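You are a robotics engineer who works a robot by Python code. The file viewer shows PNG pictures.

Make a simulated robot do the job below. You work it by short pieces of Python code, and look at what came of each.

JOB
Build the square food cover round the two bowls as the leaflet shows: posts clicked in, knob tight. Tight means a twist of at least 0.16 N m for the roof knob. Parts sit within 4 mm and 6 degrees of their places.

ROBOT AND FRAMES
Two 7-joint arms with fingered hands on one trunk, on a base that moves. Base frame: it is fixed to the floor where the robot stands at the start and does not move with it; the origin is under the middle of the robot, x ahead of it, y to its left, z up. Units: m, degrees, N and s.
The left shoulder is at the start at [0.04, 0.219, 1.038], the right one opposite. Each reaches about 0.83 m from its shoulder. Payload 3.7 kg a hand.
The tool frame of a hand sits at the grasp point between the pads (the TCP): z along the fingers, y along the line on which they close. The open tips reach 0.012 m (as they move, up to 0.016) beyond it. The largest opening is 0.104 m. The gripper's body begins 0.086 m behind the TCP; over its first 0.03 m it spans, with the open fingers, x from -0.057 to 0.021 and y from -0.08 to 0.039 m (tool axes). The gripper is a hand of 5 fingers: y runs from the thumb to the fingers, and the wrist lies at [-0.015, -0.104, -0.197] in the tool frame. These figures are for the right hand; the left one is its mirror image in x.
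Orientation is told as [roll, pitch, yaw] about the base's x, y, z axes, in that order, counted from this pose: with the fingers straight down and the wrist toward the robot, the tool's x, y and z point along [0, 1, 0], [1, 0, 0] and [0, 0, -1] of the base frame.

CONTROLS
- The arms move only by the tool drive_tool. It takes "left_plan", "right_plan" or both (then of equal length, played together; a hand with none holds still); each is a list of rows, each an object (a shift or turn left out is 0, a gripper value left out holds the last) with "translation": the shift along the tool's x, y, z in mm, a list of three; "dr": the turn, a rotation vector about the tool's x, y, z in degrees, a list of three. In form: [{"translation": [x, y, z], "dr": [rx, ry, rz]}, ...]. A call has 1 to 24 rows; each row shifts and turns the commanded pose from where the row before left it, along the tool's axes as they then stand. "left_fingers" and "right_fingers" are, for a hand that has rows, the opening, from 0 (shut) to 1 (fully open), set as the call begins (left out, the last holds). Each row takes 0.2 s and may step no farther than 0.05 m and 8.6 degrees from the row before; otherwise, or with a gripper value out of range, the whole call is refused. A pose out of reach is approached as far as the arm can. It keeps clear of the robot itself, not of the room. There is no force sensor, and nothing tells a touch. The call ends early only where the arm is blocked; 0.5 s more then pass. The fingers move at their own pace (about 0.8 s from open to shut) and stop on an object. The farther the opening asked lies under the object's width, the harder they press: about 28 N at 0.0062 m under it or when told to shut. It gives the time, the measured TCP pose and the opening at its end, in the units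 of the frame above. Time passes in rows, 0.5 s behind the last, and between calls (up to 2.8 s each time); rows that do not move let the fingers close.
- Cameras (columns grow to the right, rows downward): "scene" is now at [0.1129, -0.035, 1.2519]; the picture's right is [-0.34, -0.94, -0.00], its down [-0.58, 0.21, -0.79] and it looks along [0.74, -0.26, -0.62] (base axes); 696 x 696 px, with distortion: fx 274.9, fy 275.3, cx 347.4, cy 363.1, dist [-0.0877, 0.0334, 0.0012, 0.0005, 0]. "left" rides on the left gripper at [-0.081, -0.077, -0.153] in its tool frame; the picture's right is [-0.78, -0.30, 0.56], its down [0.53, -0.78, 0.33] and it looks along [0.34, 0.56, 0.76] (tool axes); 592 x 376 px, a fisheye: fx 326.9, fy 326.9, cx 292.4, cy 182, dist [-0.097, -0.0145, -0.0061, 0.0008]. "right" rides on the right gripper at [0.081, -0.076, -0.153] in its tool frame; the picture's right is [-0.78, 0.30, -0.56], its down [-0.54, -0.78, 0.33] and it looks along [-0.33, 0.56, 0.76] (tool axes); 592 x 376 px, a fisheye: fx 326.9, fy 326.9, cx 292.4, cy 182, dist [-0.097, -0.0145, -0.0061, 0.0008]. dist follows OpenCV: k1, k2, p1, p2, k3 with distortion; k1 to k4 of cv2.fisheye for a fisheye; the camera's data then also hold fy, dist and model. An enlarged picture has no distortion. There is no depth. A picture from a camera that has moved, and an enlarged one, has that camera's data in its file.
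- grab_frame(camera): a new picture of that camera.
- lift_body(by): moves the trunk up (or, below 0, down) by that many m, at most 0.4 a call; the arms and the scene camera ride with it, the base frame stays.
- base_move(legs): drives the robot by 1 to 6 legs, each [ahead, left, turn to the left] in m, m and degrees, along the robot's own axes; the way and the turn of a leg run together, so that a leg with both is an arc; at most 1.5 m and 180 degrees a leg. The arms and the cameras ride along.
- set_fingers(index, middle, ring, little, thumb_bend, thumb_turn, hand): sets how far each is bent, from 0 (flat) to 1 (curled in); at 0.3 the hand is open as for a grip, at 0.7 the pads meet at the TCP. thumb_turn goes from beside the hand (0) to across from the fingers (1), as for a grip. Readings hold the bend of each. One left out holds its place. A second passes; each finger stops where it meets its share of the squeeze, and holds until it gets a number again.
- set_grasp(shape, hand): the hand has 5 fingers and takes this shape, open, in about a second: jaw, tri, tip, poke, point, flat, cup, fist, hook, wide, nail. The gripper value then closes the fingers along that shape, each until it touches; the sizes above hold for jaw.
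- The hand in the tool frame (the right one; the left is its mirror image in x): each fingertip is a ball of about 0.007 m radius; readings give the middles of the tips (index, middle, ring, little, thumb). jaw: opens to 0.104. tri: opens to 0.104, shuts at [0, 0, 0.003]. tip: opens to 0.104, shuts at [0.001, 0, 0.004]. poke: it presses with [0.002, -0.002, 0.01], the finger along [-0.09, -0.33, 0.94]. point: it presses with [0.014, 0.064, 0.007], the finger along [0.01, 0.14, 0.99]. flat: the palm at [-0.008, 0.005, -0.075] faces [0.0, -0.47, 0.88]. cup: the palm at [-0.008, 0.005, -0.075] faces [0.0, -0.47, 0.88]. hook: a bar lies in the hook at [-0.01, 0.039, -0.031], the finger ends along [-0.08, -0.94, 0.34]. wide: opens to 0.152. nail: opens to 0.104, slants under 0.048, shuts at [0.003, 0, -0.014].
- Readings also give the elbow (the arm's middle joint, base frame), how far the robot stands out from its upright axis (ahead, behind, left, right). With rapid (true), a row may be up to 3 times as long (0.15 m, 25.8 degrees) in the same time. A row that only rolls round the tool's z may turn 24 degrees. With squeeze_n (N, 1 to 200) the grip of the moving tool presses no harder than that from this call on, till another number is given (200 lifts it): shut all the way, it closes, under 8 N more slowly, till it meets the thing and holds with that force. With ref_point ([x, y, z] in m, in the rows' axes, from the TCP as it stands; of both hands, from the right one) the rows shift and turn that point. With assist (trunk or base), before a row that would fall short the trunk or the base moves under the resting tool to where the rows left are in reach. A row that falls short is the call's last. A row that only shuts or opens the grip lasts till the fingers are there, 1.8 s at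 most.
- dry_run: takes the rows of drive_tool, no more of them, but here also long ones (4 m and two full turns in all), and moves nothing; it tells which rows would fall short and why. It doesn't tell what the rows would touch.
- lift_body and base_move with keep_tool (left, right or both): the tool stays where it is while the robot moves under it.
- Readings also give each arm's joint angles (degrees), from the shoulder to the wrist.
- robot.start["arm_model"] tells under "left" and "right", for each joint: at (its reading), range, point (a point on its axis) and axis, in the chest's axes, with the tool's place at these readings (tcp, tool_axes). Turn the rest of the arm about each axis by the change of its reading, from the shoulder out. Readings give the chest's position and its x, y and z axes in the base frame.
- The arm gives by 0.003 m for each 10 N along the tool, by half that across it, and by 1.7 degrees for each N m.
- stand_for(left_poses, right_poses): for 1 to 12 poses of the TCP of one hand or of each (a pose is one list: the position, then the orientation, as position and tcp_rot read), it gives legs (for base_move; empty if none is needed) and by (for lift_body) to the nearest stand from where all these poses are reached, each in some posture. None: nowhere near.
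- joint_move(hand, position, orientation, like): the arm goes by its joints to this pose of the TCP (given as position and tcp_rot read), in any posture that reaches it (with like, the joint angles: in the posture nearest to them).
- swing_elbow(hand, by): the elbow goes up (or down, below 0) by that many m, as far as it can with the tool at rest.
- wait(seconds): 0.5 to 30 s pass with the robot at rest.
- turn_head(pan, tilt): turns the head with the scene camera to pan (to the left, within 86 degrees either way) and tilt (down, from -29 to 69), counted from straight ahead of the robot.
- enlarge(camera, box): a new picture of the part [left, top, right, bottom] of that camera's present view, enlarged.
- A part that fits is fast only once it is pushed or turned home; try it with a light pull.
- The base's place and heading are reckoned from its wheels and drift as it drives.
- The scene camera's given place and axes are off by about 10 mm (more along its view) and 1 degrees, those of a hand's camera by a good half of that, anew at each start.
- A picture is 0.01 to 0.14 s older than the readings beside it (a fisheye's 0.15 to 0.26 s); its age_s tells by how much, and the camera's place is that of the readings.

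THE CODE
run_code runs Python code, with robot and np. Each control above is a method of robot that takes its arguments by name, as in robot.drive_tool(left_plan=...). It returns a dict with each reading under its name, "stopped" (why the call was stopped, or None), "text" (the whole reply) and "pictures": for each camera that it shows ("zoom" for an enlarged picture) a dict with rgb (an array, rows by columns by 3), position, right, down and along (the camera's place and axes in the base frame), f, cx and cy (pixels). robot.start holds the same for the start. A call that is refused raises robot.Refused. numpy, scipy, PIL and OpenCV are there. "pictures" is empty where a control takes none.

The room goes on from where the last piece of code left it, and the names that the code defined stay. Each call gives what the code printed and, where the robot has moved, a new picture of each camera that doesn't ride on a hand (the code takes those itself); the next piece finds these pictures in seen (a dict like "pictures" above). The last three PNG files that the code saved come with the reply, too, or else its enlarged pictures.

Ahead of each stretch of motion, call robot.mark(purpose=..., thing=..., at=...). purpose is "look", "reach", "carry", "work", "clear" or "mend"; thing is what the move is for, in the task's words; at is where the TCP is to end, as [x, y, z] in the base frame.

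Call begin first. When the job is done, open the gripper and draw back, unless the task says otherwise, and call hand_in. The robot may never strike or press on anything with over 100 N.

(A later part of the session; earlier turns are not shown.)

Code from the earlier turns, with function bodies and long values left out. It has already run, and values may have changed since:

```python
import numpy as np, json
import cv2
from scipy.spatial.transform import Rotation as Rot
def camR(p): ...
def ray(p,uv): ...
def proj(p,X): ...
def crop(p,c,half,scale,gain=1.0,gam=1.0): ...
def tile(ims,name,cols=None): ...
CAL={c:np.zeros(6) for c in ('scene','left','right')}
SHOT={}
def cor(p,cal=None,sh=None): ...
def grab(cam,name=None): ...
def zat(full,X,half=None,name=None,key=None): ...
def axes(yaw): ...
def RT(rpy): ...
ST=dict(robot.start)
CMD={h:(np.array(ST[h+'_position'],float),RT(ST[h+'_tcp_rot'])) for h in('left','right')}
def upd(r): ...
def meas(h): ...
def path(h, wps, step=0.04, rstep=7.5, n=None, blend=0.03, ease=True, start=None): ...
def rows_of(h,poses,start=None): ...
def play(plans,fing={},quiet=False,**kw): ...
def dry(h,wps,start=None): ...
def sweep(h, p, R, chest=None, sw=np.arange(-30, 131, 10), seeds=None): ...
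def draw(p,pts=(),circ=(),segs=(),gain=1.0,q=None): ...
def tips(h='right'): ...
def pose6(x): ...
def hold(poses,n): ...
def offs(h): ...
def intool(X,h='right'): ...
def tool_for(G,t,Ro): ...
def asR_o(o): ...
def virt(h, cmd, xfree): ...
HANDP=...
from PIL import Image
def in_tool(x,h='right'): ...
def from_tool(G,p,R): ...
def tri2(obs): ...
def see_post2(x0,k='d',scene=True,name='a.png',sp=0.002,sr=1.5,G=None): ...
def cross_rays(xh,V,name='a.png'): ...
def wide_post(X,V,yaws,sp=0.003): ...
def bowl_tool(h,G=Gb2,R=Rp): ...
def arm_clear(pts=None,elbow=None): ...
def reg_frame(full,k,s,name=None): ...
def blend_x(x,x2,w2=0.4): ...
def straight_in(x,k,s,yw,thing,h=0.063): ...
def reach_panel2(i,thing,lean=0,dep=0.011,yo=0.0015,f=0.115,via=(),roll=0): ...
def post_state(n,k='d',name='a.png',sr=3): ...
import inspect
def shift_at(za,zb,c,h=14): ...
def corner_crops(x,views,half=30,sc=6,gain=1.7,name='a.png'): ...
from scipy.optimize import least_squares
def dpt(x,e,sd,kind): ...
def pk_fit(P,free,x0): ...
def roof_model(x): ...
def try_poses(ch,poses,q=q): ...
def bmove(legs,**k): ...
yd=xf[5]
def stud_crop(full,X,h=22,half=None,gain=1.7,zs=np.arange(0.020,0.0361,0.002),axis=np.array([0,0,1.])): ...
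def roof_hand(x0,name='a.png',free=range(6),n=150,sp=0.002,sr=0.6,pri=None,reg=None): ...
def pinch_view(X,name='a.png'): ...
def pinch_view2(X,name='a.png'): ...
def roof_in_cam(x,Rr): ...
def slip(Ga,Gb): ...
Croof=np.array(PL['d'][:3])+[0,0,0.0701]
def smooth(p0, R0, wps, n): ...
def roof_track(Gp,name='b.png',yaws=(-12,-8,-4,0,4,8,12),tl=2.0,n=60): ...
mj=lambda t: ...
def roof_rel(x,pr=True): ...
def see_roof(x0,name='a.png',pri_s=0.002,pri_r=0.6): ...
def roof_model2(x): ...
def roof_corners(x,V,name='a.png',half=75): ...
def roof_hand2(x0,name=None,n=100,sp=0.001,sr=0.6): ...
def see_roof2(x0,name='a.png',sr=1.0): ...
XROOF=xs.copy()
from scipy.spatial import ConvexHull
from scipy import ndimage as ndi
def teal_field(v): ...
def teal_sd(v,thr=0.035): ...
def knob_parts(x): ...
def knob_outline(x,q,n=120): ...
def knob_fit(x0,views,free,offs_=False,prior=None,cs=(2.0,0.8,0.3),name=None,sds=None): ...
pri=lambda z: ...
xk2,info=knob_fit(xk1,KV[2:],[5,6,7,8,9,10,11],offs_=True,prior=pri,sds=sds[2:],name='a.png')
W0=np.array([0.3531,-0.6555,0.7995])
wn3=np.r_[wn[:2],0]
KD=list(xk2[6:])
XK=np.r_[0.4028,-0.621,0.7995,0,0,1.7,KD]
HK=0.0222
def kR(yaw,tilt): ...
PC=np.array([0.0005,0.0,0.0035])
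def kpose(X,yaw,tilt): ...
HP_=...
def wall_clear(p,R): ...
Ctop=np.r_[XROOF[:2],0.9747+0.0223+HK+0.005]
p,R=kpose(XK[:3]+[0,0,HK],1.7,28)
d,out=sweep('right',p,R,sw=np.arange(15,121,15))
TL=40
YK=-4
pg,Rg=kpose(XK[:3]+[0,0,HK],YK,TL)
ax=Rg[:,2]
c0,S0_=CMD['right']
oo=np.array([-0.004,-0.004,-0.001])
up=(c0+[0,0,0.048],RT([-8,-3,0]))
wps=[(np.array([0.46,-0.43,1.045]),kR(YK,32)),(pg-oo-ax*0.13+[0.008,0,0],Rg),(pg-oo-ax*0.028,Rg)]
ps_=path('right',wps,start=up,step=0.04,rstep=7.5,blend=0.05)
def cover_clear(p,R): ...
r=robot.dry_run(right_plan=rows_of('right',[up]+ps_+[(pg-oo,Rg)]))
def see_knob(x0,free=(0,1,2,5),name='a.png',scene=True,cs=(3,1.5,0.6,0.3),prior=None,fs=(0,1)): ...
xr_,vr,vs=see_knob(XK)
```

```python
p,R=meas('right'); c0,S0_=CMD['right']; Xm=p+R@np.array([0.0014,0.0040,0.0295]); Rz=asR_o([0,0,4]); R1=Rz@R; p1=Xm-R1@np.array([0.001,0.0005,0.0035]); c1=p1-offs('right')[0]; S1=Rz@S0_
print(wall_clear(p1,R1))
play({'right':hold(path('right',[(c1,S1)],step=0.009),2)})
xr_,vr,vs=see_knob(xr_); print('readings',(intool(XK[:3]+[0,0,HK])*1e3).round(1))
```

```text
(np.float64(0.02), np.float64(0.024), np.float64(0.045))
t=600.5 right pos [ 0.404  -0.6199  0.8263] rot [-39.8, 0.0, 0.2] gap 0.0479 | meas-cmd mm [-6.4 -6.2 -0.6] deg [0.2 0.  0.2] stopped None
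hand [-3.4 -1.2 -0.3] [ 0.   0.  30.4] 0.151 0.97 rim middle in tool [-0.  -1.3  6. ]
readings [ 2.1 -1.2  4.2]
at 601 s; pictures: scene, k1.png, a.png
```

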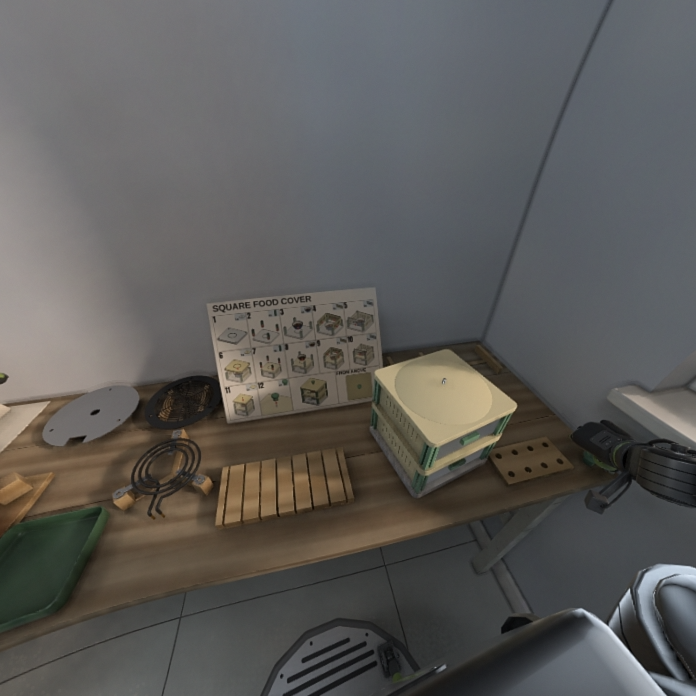

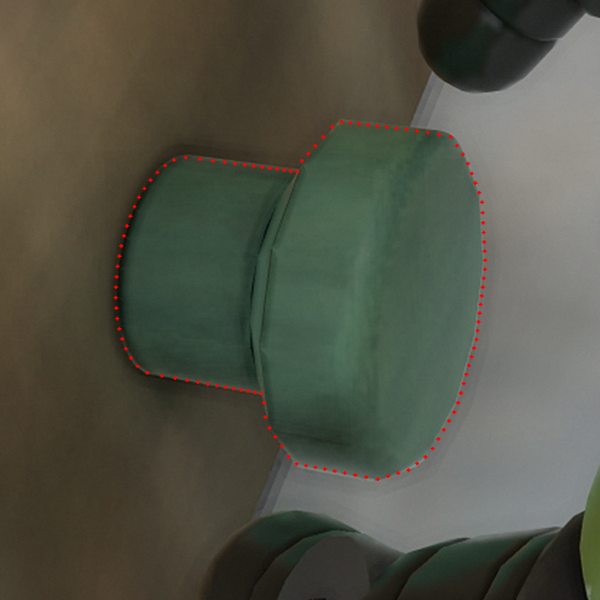

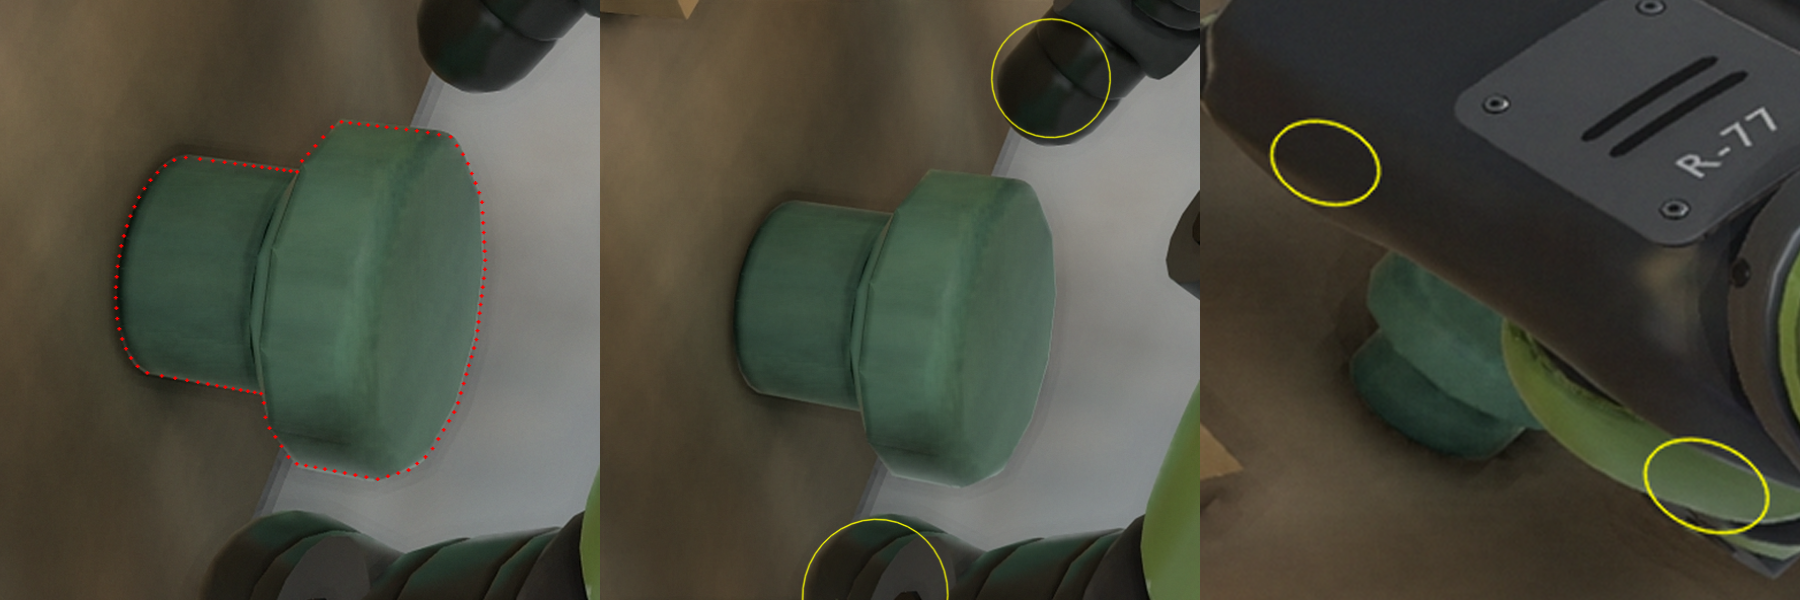

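```python
c0,S0_=CMD['right']; c1=c0+[-0.0016,-0.0008,-0.0014]
play({'right':[(c1,S0_)]*4},{'right':0.0},squeeze_n=8); print(ST['right_fingertips'][0],ST['right_fingertips'][4])
xr_[5]=1.0
xr_,vr,vs=see_knob(xr_,free=range(6))
```

```text
t=601.8 right pos [ 0.4031 -0.6202  0.8248] rot [-39.8, -0.1, 0.1] gap 0.029 | meas-cmd mm [-5.7 -5.7 -0.7] deg [ 0.2 -0.1  0.1] stopped None
[-0.0004, 0.0214, 0.0037] [-0.0005, -0.0233, 0.0029]
hand [ 0.7  1.8 -0.8] [ 1.8  1.1 -4.9] 0.1 0.82 rim middle in tool [0.6 0.7 4.6]
at 602 s; pictures: scene, k1.png, a.png
```

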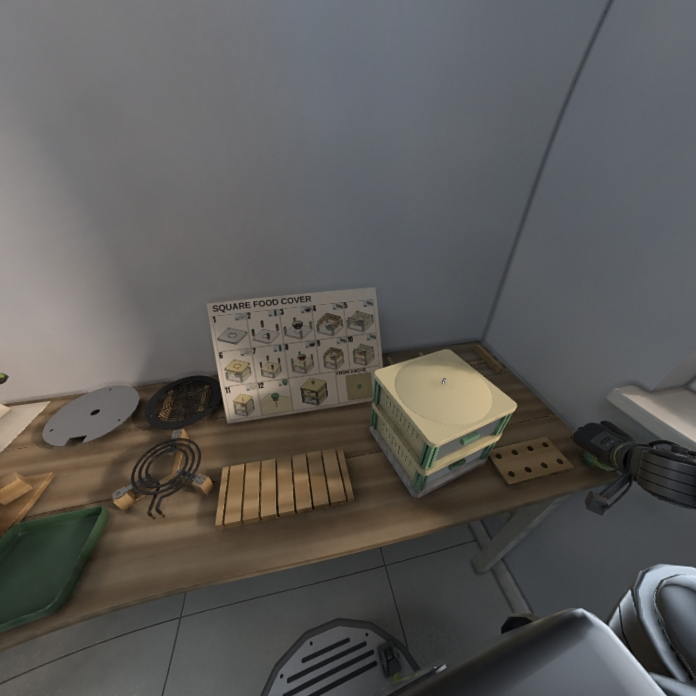

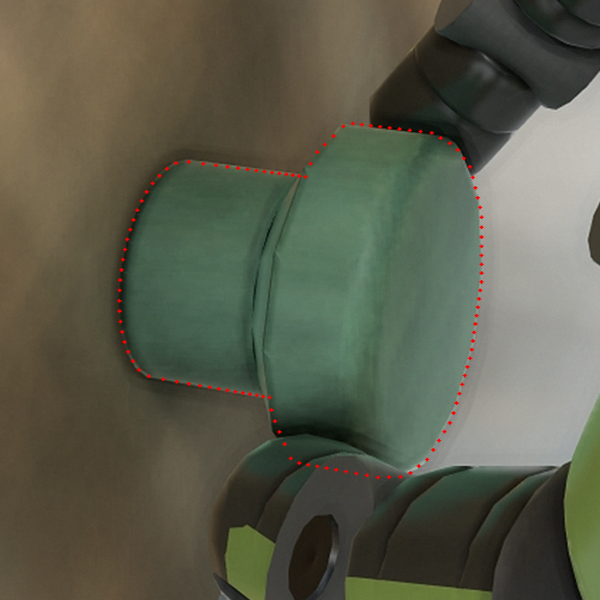

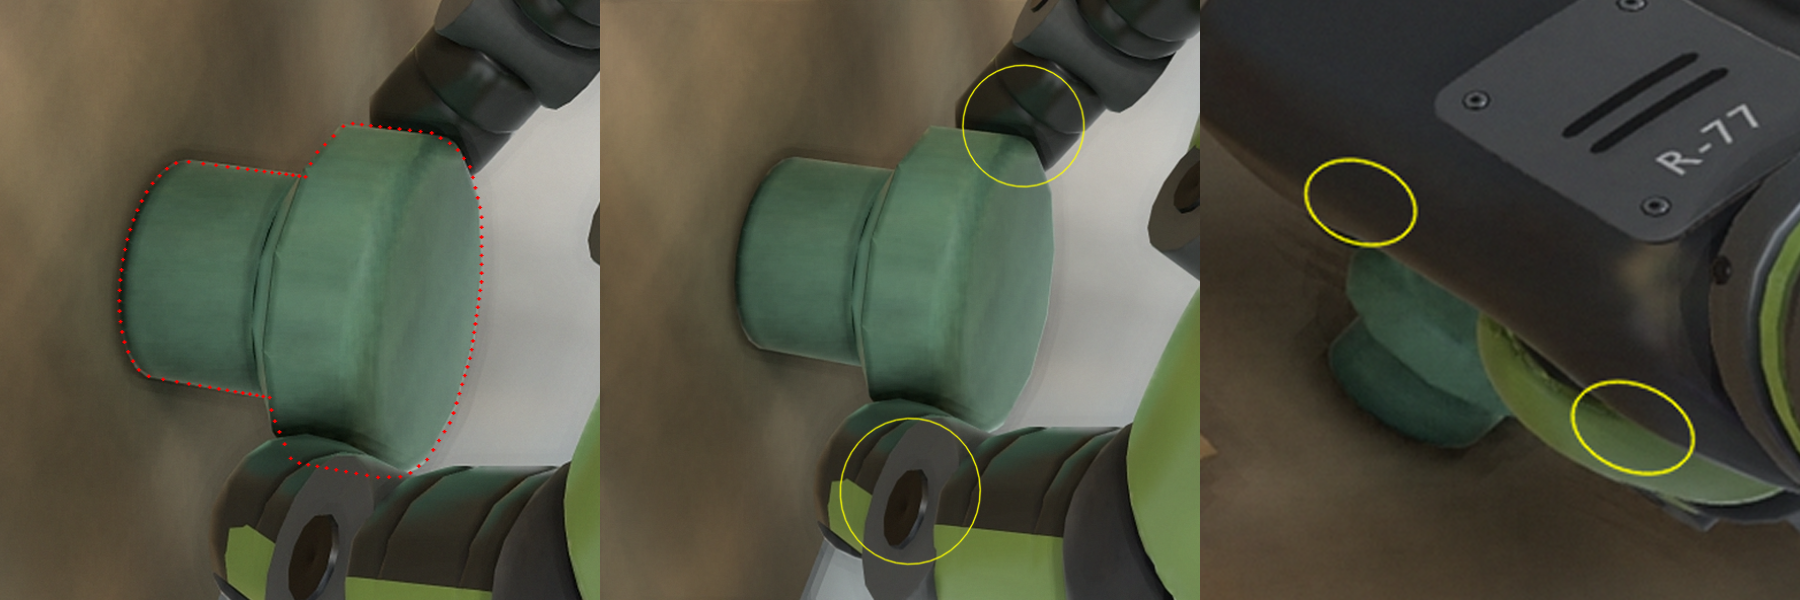

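```python
GK=in_tool(xr_); c0,S0_=CMD['right']; Stud=np.r_[XROOF[:2]+[0.0005,-0.0006],0.9747+0.0348]
robot.mark(purpose='carry',thing='knob',at=[float(v) for v in Stud+[0,0,0.02]])
play({'right':hold(path('right',[(c0+[0,0.003,0.012],S0_),(c0+[0.002,0.032,0.042],S0_)],step=0.015,blend=0.01),1)}); print(ST['right_fingertips'][0],ST['right_fingertips'][4],wall_clear(*meas('right')))
xp=np.r_[from_tool(GK,*meas('right')),KD]; xr_,vr,vs=see_knob(xp,free=range(6)); print(xp[3:6])
xs,V2=see_roof2(XROOF,sr=0.3,name=None)
for ch in ([0.155,0.041,1.1335],):
    o=[]
    for yw in (170,150,130,110,90,70,45,20,0,-30,-60):
        p,R=kpose(Ctop,yw,40); d,out=sweep('right',p,R,chest=ch,sw=np.arange(30,121,15)); b=max(out['B'],key=lambda r:r[2]); o.append(f'{yw}:{b[2]:.0f}@{b[0]}j{b[3]}(j6 {b[1][5]:.0f})')
    print(' '.join(o))
```

```text
t=603.3 right pos [ 0.4046 -0.5889  0.8668] rot [-39.9, -0.2, 0.0] gap 0.0292 | meas-cmd mm [-6.2 -6.4 -0.7] deg [ 0.1 -0.2  0. ] stopped None
[-0.0004, 0.0214, 0.0037] [-0.0002, -0.0224, 0.0024] (np.float64(0.052), np.float64(0.02), np.float64(0.087))
hand [1.6 2.4 0.6] [ 1.4  1.3 -6.9] 0.122 0.81 rim middle in tool [2.2 2.4 2.5]
[ 1.7124  1.0173 -4.952 ]
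reg seen-ref mm [-0.5  0.6  0.9] [ 0.12 -0.06  0.04] 0.111
scene [ 0.5691 -0.2879  0.9755 -0.0422  0.0509  5.8801] 0.064 0.398
holes rel. rib tops mm: FL [0.1 0.5 0.7] FR [-0.3  0.5  0.8] NL [0.1 0.9 0.9] NR [-0.3  0.9  1. ] | rpy [-0.04  0.05  5.88]
170:3@105j6(j6 -112) 150:14@90j6(j6 -101) 130:25@75j6(j6 -90) 110:35@75j5(j6 -73) 90:24@75j4(j6 -60) 70:13@75j4(j6 -56) 45:4@90j4(j6 -59) 20:4@105j4(j6 -79) 0:10@105j4(j6 -99) -30:9@120j6(j6 -106) -60:-3@120j6(j6 -118)
at 603 s; pictures: scene, k1.png, a.png
```

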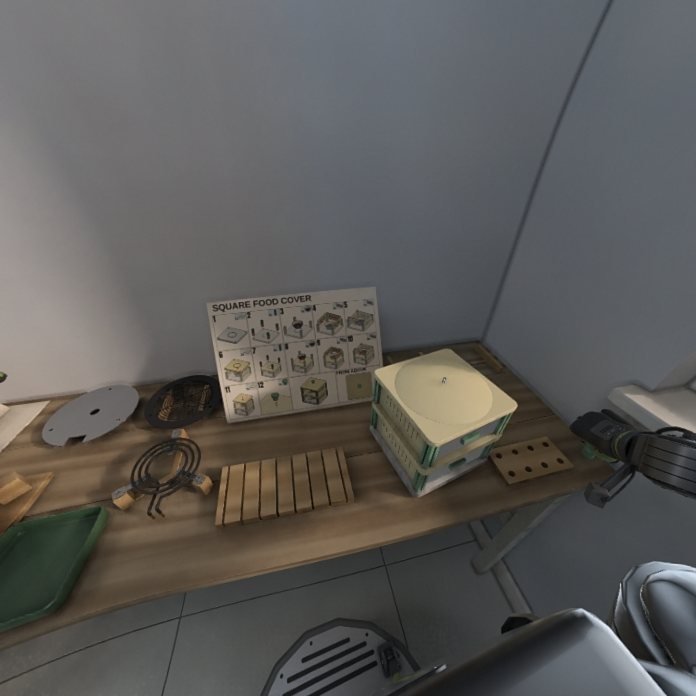

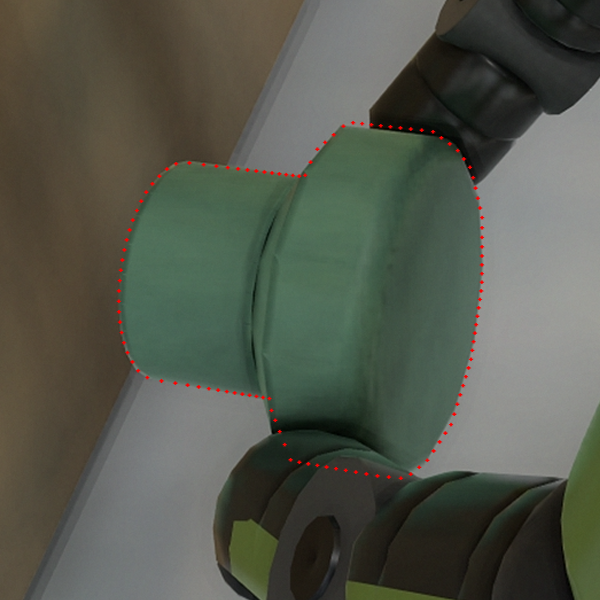

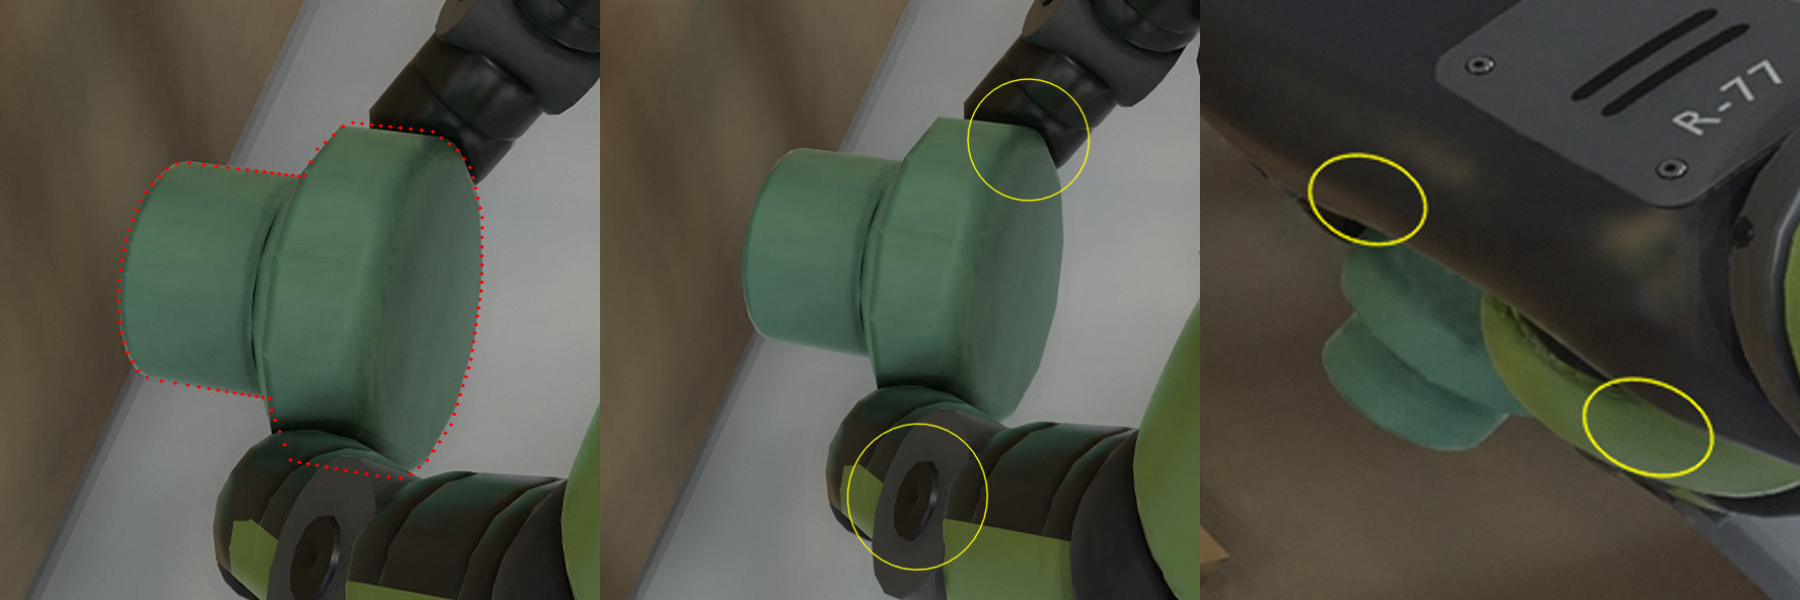

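```python
xe=xr_.copy(); p,R=meas('right'); m=p+R@np.array([0.8e-3,0.2e-3,3.6e-3]); xe[5]=0.0; xe[:3]=m-pose6(xe)[0]@[0,0,HK]; GK=in_tool(xe)
Stud=np.r_[xs[:2]+[0.0004,-0.0005],0.9747+0.0348]
def kat(h,yaw): return tool_for(GK,Stud+[0,0,h],[0,0,yaw])
def carry_k(y1):
    c0,S0_=CMD['right']; w=kat(0.010,y1); R2=kat(0,15)[1]; R3=kat(0,y1*0.7)[1]
    return [(np.array([0.415,-0.52,0.96]),S0_),(np.array([0.47,-0.47,1.06]),R2),(np.array([0.555,-0.34,1.075]),R3),(w[0]+[0.005,0.005,0.001],w[1])]
for y1 in (110,125,140):
    wps=carry_k(y1); ps_=path('right',wps,step=0.04,rstep=8,blend=0.06); print(y1,len(ps_),min(cover_clear(p,R) for p,R in ps_),min(wall_clear(p,R)[1] for p,R in ps_))
    for y2 in (50,-20):
        r=dry('right',wps+[kat(-0.008,y) for y in np.linspace(y1,y2,8)]) if False else robot.dry_run(right_plan=rows_of('right',wps+[kat(-0.008,y) for y in np.linspace(y1,y2,8)])); print('  ',y2,r['text'].split('\n')[0][:260])
vs_=[kpose(Ctop,y,0) for y in np.linspace(130,-80,8)]
r=robot.dry_run(right_plan=rows_of('right',carry_k(125)+[kat(-0.008,60),kpose(Ctop,95,20)]+vs_)); print(r['text'].split('\n')[0][:300])
```

```text
110 19 0.039 0.036
   50 every row is in reach
   -20 every row is in reach
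125 21 0.039 0.036
   50 every row is in reach
   -20 every row is in reach
140 23 0.039 0.036
   50 every row is in reach
   -20 every row is in reach
every row is in reach
at 603 s; pictures: scene
```

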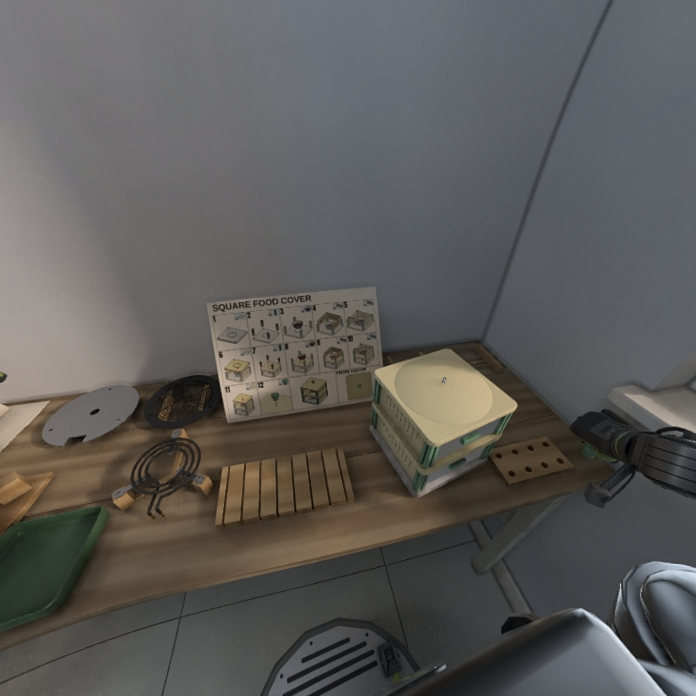

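```python
Y1=120; wps=carry_k(Y1); ps_=path('right',wps,step=0.04,rstep=8,blend=0.06)
play({'right':hold(ps_,3)}); print(ST['right_fingertips'][0],ST['right_fingertips'][4],ST['right_joint angles'],ST['right_elbow'],ST['chest position'])
xp=np.r_[from_tool(GK,*meas('right')),KD]; print('pred foot - stud top',((xp[:3]-Stud)*1e3).round(1),xp[3:6])
def two_views(X,name='a.png',hs=70,hr=230):
    S=grab('scene'); Rr=grab('right'); SHOT.pop(S['shot'],None); SHOT.pop(Rr['shot'],None); vs=zat(S,X); vr=zat(Rr,X,60)
    cs=proj(cor(vs),X); ch=proj(cor(vr),X); tile([crop(vs,cs,100,4.5,1.3),crop(vr,(296,296),296,900/592,1.2)],name); return vs,vr
vs,vr=two_views(Stud+[0,0,0.012])
```

```text
t=608.8 right pos [ 0.5663 -0.2899  1.0441] rot [-41.3, -1.6, 120.1] gap 0.028 | meas-cmd mm [-6.8 -5.3 -1.8] deg [0.11 0.02 0.06] stopped None
[-0.0004, 0.0214, 0.0037] [-0.0002, -0.0224, 0.0024] [71.3, 84.7, -56.7, 99.4, 139.4, -79.8, -117.7] [0.2379, -0.495, 1.1277] [0.1534, 0.0413, 1.1291]
pred foot - stud top [-1.8 -0.3  9.2] [ -0.0386  -0.1087 120.0636]
at 609 s; pictures: scene, a.png
```

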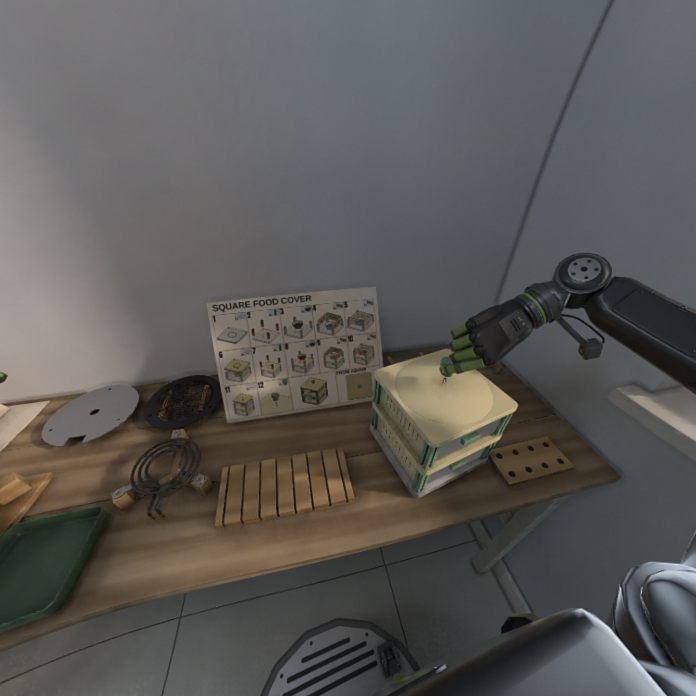

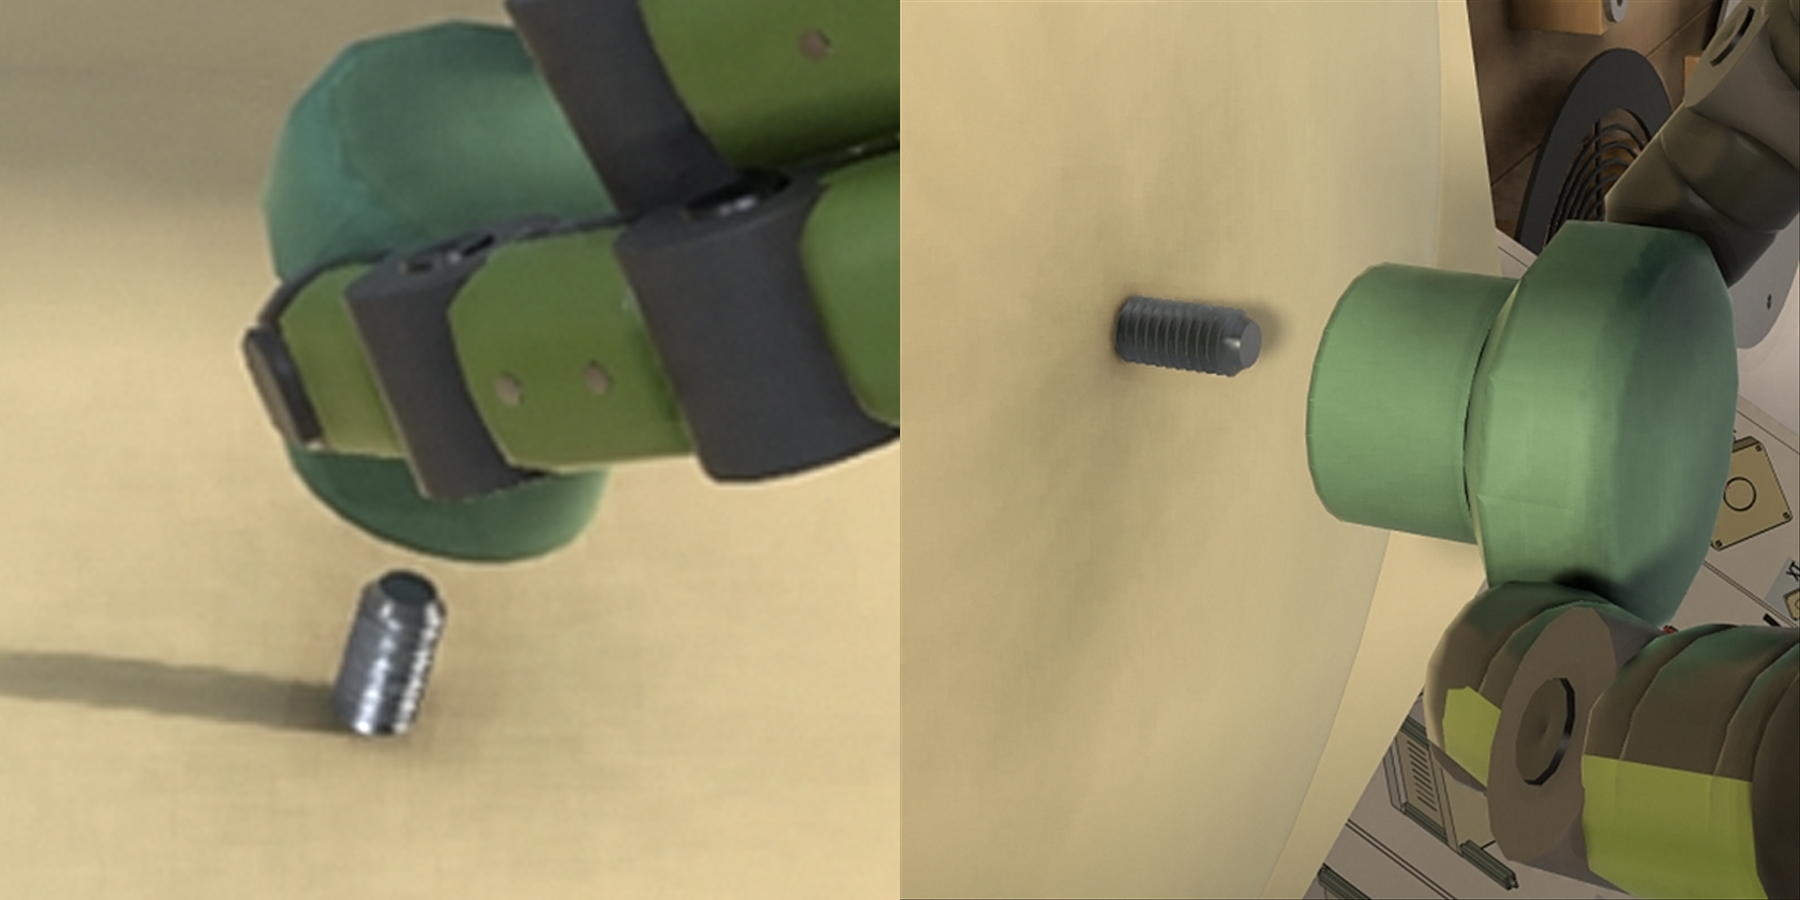

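```python
def stud_reg(v,Stud,dbg=None):
    # shifts the view so that the stud is seen where it stands
    SHOT.pop(v['shot'],None); q=cor(v); im=cv2.GaussianBlur(v['rgb'].astype(np.float32),(0,0),0.6); r,g,b=im[...,0],im[...,1],im[...,2]
    f=cv2.resize(r-b,None,fx=2,fy=2); c=proj(q,Stud-[0,0,0.006]); sc=np.linalg.norm(proj(q,Stud+camR(q)[:,0]*1e-3)-proj(q,Stud))
    y0,y1,x0,x1=[int(2*t) for t in (c[1]-14*sc,c[1]+14*sc,c[0]-14*sc,c[0]+14*sc)]; bg=np.percentile(f[max(y0,0):y1,max(x0,0):x1],50)
    m=ndi.binary_fill_holes(ndi.binary_opening(f<bg*0.45,iterations=2)); sd=((ndi.distance_transform_edt(~m)-ndi.distance_transform_edt(m))/2)
    an=np.linspace(0,2*np.pi,24,endpoint=False); ring=lambda r_,z:np.c_[r_*np.cos(an),r_*np.sin(an),np.full(24,z)]
    uv=proj(q,Stud+np.vstack([ring(0.003,-0.0125),ring(0.003,-0.002),ring(0.002,0)])); h=uv[ConvexHull(uv).vertices]; h=np.vstack([h,h[:1]]); s=np.r_[0,np.cumsum(np.linalg.norm(np.diff(h,axis=0),axis=1))]; t=np.linspace(0,s[-1],70,endpoint=False); P=np.c_[np.interp(t,s,h[:,0]),np.interp(t,s,h[:,1])]
    res=lambda o:ndi.map_coordinates(sd,[(P[:,1]+o[1]*sc)*2+0.5,(P[:,0]+o[0]*sc)*2+0.5],order=1,mode='nearest')/sc
    G=[(a,b_) for a in np.arange(-7,7.1,0.25) for b_ in np.arange(-7,7.1,0.25)]; o=np.array(min(G,key=lambda o:np.minimum(np.abs(res(o)),0.7).sum()))
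    o=least_squares(lambda d:res(o+d-10),[10,10],loss='cauchy',f_scale=0.25,diff_step=0.004).x-10+o
    d=(ray(q,c+o*sc)[1]-ray(q,c)[1])*np.linalg.norm(Stud-q['position']); R=camR(v); SHOT[v['shot']]=np.concatenate([Rot.from_matrix(R.T@camR(q)).as_rotvec(),R.T@(q['position']-d-v['position'])])-CAL[v['cam']]
    print('stud in',v['cam'],'seen off',(d*1e3).round(1),'res',np.median(np.abs(res(o))).round(2),np.median(res(o)).round(2)); return P+o*sc
def knob_rel(x):
    e1,e2=axes(0); print('foot - stud top mm',((x[:3]-Stud)*1e3).round(2),'axis lean x,y deg',np.degrees(pose6(x)[0][:2,2]).round(1),'yaw',round(x[5],1))
def knob_both(x0,vs,vr,name='a.png',reg=True,free=range(6),prior=None):
    Ps=[stud_reg(v,Stud) if reg else np.zeros((0,2)) for v in (vs,vr)]; sds=[teal_sd(vs,0.03),teal_sd(vr,0.03)]
    best=None
    for d in ([0,0,0],[.002,0,0],[-.002,0,0],[0,.002,0],[0,-.002,0]):
        xi=x0.copy(); xi[:3]+=d; x,info=knob_fit(xi,[vs,vr],free,sds=sds,cs=(1.5,0.6,0.25),prior=prior)
        if best is None or info['inl']>best[1]['inl']: best=(x,info)
    x,info=best; print(info['med'],info['inl'],end=' '); knob_rel(x); ims=[]
    for v,P in zip((vs,vr),Ps):
        q=cor(v); c=proj(q,x[:3]+[0,0,0.007]); h=np.linalg.norm(proj(q,Stud+camR(q)[:,0]*1e-3)-proj(q,Stud))*32; im=np.ascontiguousarray(crop(v,c,h,400/h,1.25))
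        for u in (np.vstack([knob_outline(x,q),P,proj(q,x[:3])[None],proj(q,Stud)[None]])-c+h)*400/h: cv2.circle(im,(int(u[0]*16),int(u[1]*16)),20,(255,0,0),-1,cv2.LINE_AA,4)
        ims.append(im)
    if name: tile(ims,name)
    return x
xp[5]-=6; xk=knob_both(xp,vs,vr)
```

```text
stud in scene seen off [-0.3  0.5 -0.7] res 0.19 0.17
stud in right seen off [-4.1  2.4 -0.4] res 0.19 0.19
0.448 0.41 foot - stud top mm [ 2.14 -1.16 10.5 ] axis lean x,y deg [ 0.3 -1.2] yaw 107.8
at 609 s; pictures: a.png
```

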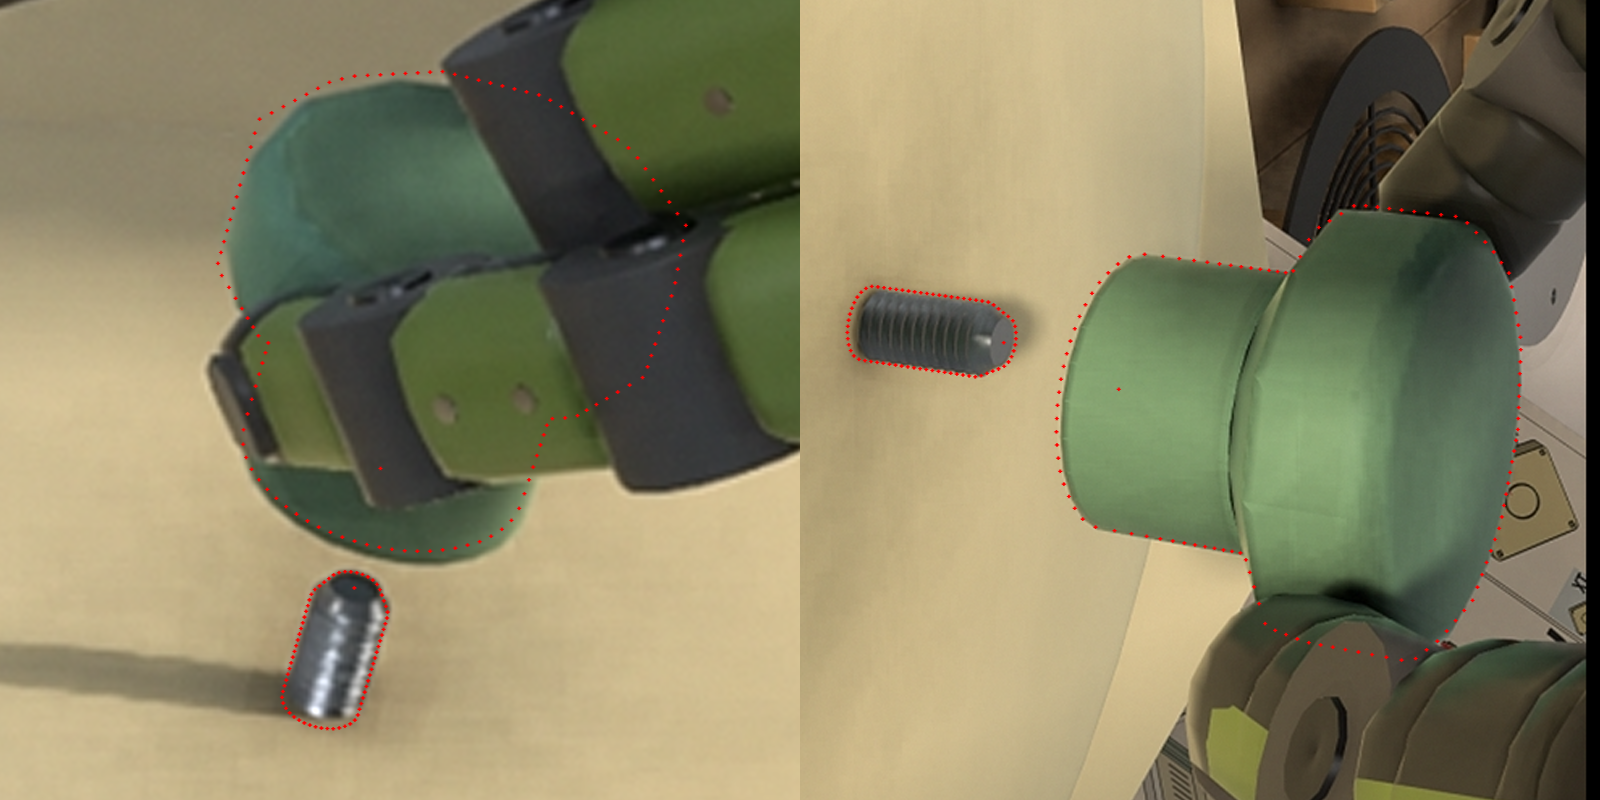

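```python
src=inspect.getsource(knob_fit).replace("r=np.sign(r)*c*np.sqrt(np.log1p((r/c)**2))","r=r/np.sqrt(1+(r/c)**2)")
exec(src)
def knob_both(x0,vs,vr,name='a.png',reg=True,free=range(6),prior=None,thr=(0.02,0.05)):
    Ps=[stud_reg(v,Stud) if reg else np.zeros((0,2)) for v in (vs,vr)]; sds=[teal_sd(vs,thr[0]),teal_sd(vr,thr[1])]
    best=None
    for d in ([0,0,0],[.002,0,0],[-.002,0,0],[0,.002,0],[0,-.002,0],[-.0015,-.0015,0],[.0015,.0015,0]):
        xi=x0.copy(); xi[:3]+=d; x,info=knob_fit(xi,[vs,vr],free,sds=sds,cs=(1.5,0.7,0.35),prior=prior)
        if best is None or info['inl']>best[1]['inl']: best=(x,info)
    x,info=best; print(info['med'],info['inl'],end=' '); knob_rel(x); ims=[]
    for v,P in zip((vs,vr),Ps):
        q=cor(v); c=proj(q,x[:3]+[0,0,0.007]); h=np.linalg.norm(proj(q,Stud+camR(q)[:,0]*1e-3)-proj(q,Stud))*32; im=np.ascontiguousarray(crop(v,c,h,400/h,1.25))
        for u in (np.vstack([knob_outline(x,q),P,proj(q,x[:3])[None],proj(q,Stud)[None]])-c+h)*400/h: cv2.circle(im,(int(u[0]*16),int(u[1]*16)),20,(255,0,0),-1,cv2.LINE_AA,4)
        ims.append(im)
    if name: tile(ims,name)
    return x
xk=knob_both(xk,vs,vr)
```

```text
stud in scene seen off [-0.3  0.5 -0.7] res 0.19 0.17
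stud in right seen off [-4.1  2.4 -0.4] res 0.19 0.19
0.464 0.44 foot - stud top mm [ 2.09 -1.07 10.23] axis lean x,y deg [-1.2 -2. ] yaw 122.7
at 609 s; pictures: a.png
```

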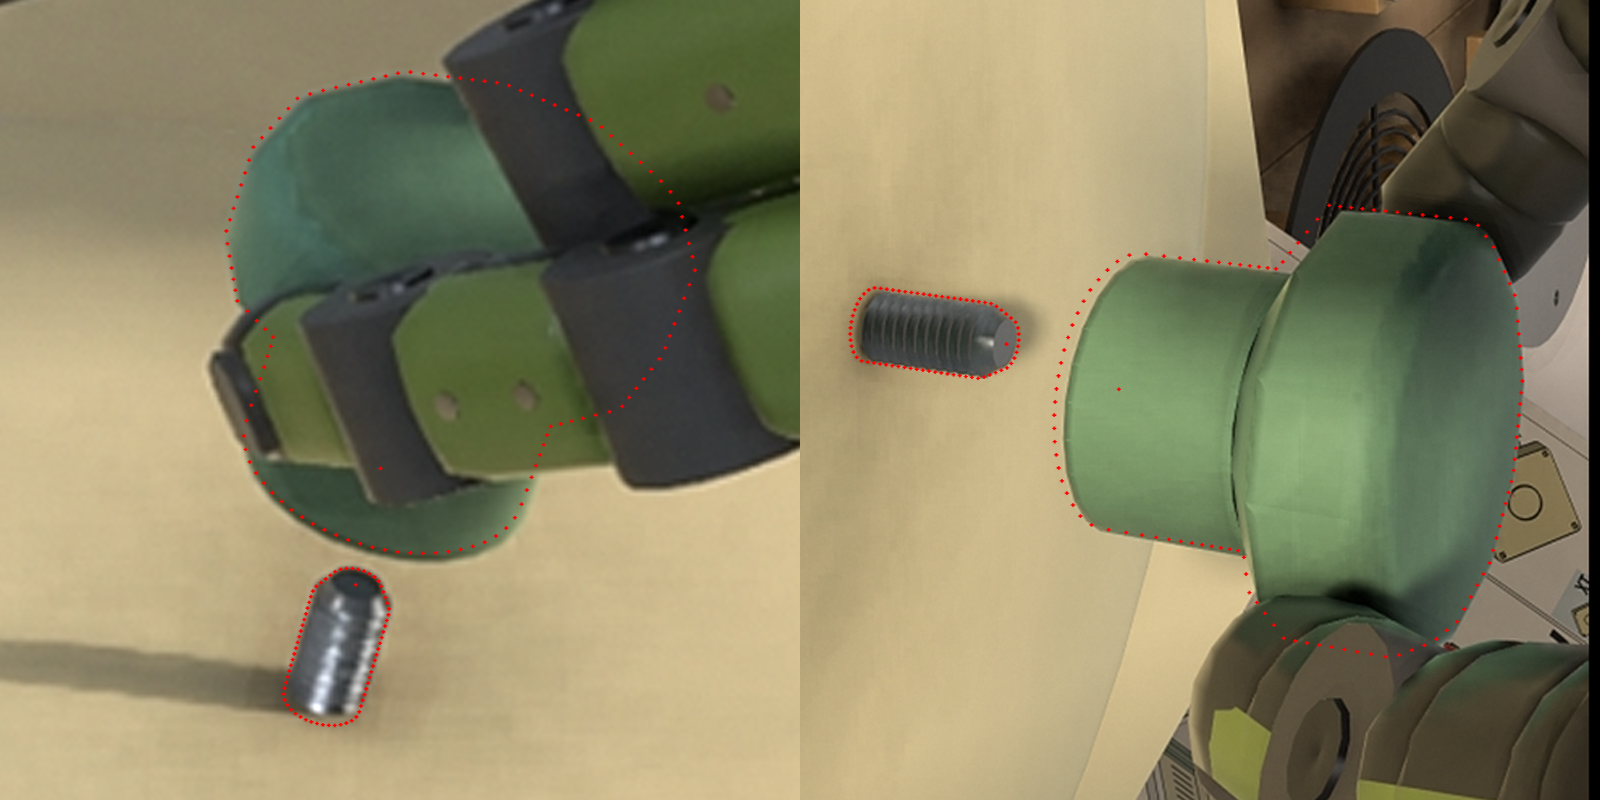

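```python
def knob_sep(x0,vs,vr,name='a.png',reg=(True,True)):
    Ps=[stud_reg(v,Stud) if r_ else np.zeros((0,2)) for v,r_ in zip((vs,vr),reg)]; ims=[]; A=[];B=[]; X=[]
    for v,P,thr,w in zip((vs,vr),Ps,(0.0,0.02),(0.15,0.3)):
        q=cor(v); sd=[teal_sd(v,thr)]; dv=x0[:3]-q['position']; dv/=np.linalg.norm(dv); best=None
        pri=lambda z:np.r_[(z[3:5]-x0[3:5])/(1.0 if v is vs else 4.0)*0.5,(z[:3]-x0[:3])@dv/0.01*0.5].tolist()
        for d,a in (([0,0,0],0),([0,0,0],10),([0,0,0],-10),([.0015,0,0],0),([-.0015,0,0],0),([0,.0015,0],0),([0,-.0015,0],0)):
            xi=x0.copy(); xi[:3]+=d; xi[5]+=a; x,info=knob_fit(xi,[v],range(6),sds=sd,cs=(1.2,0.6,0.3),prior=pri)
            if best is None or info['inl']>best[1]['inl']: best=(x,info)
        x,info=best; print(v['cam'],info['med'],info['inl'],end=' '); knob_rel(x); X.append(x)
        lat=np.cross(dv,[0,0,1.]); lat/=np.linalg.norm(lat); ver=np.cross(lat,dv); o,d=ray(q,proj(q,x[:3])); l2=np.cross(d,[0,0,1.]); l2/=np.linalg.norm(l2); v2=np.cross(l2,d)
        A+=[l2,v2*w]; B+=[l2@o,v2@o*w]
        c=proj(q,x[:3]+[0,0,0.007]); h=np.linalg.norm(proj(q,Stud+camR(q)[:,0]*1e-3)-proj(q,Stud))*32; im=np.ascontiguousarray(crop(v,c,h,400/h,1.25))
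        for u in (np.vstack([knob_outline(x,q),P,proj(q,x[:3])[None],proj(q,Stud)[None]])-c+h)*400/h: cv2.circle(im,(int(u[0]*16),int(u[1]*16)),20,(255,0,0),-1,cv2.LINE_AA,4)
        ims.append(im)
    F=np.linalg.lstsq(np.array(A),np.array(B),rcond=None)[0]; x=X[1].copy(); x[:3]=F; print('joined',end=' '); knob_rel(x)
    if name: tile(ims,name)
    return x
xp[5]=115; xk=knob_sep(np.r_[Stud+[0.0018,-0.0018,0.0105],xp[3:]],vs,vr)
```

```text
stud in scene seen off [-0.3  0.5 -0.7] res 0.19 0.17
stud in right seen off [-4.1  2.4 -0.4] res 0.19 0.19
scene 0.328 0.53 foot - stud top mm [-1.01  1.25 12.7 ] axis lean x,y deg [-0.3 -0.8] yaw 123.8
right 0.103 0.89 foot - stud top mm [ 3.28  0.41 10.  ] axis lean x,y deg [-0.1 -0.9] yaw 112.9
joined foot - stud top mm [ 1.97 -1.59 10.84] axis lean x,y deg [-0.1 -0.9] yaw 112.9
at 609 s; pictures: a.png
```

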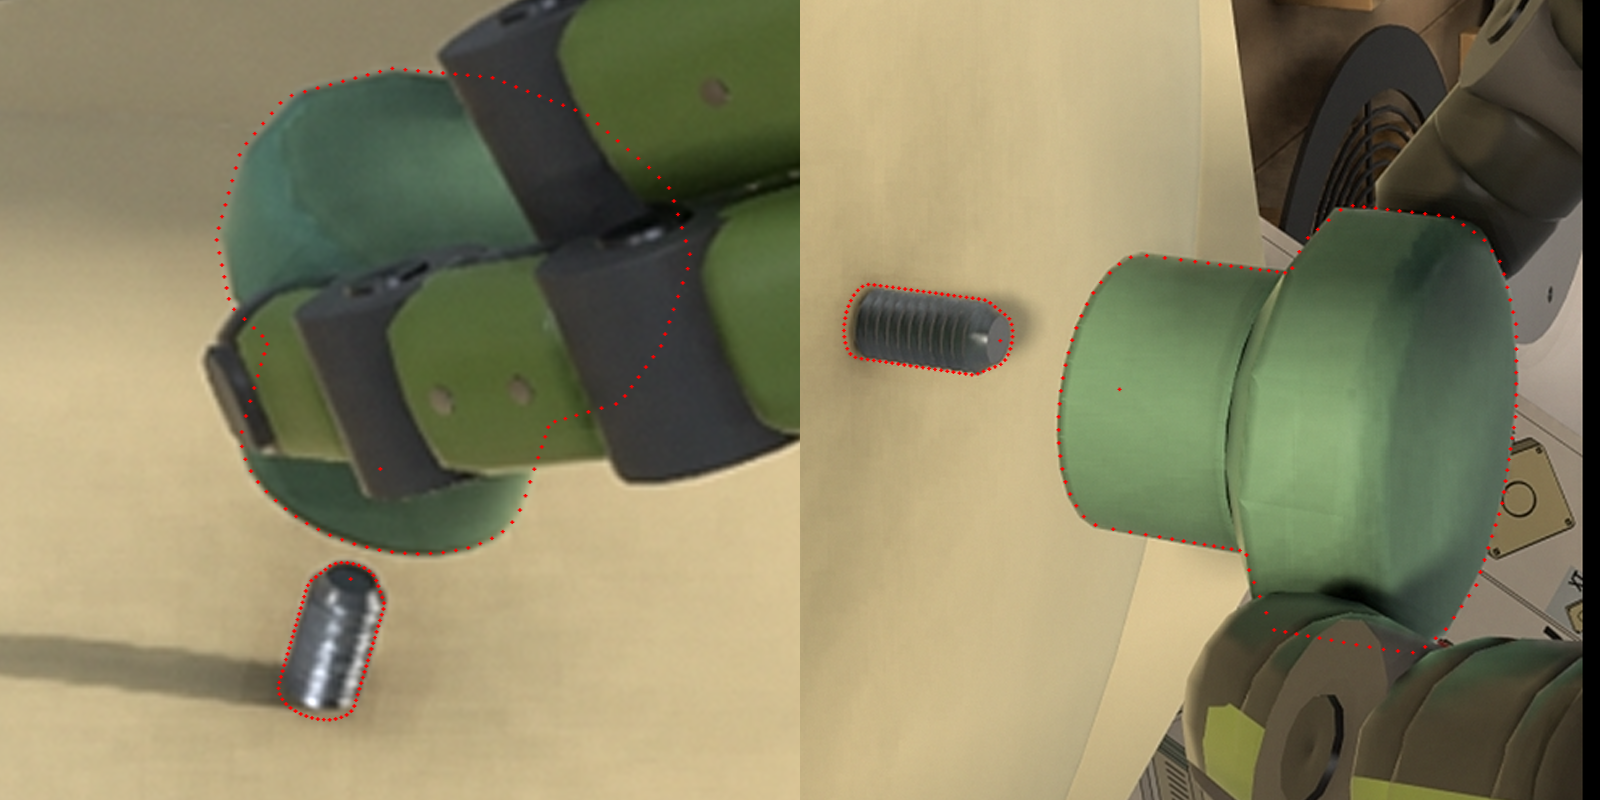

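```python
SH_S=SHOT[vs['shot']].copy()
xe=xk.copy(); xe[3:5]*=0.7; Gv=virt('right',CMD['right'],xe); c0,S0_=CMD['right']; yk=xe[5]
w=tool_for(Gv,Stud+[0,0,0.0042],[0,0,yk]); wm=tool_for(Gv,Stud+[0,0,0.008],[0,0,yk])
play({'right':hold([wm,w],2)})
vs,vr=two_views(Stud+[0,0,0.008],name='b.png')
xk=knob_sep(np.r_[Stud+[0,0,0.0042],0,0,yk,KD],vs,vr)
```

```text
t=609.7 right pos [ 0.5646 -0.287   1.0377] rot [-41.0, -1.3, 120.2] gap 0.028 | meas-cmd mm [-6.6 -4.3 -1.5] deg [0.36 0.07 0.17] stopped None
stud in scene seen off [ 0.1  0.3 -0.2] res 0.44 -0.15
stud in right seen off [-2.3  0.8 -1.2] res 0.13 0.09
scene 0.386 0.47 foot - stud top mm [-4.59  3.67  7.28] axis lean x,y deg [-0.3 -0.7] yaw 123.8
right 0.099 0.83 foot - stud top mm [-0.81  0.75  3.16] axis lean x,y deg [-0.3 -0.8] yaw 114.0
joined foot - stud top mm [-1.1   0.3   3.42] axis lean x,y deg [-0.3 -0.8] yaw 114.0
at 610 s; pictures: scene, b.png, a.png
```

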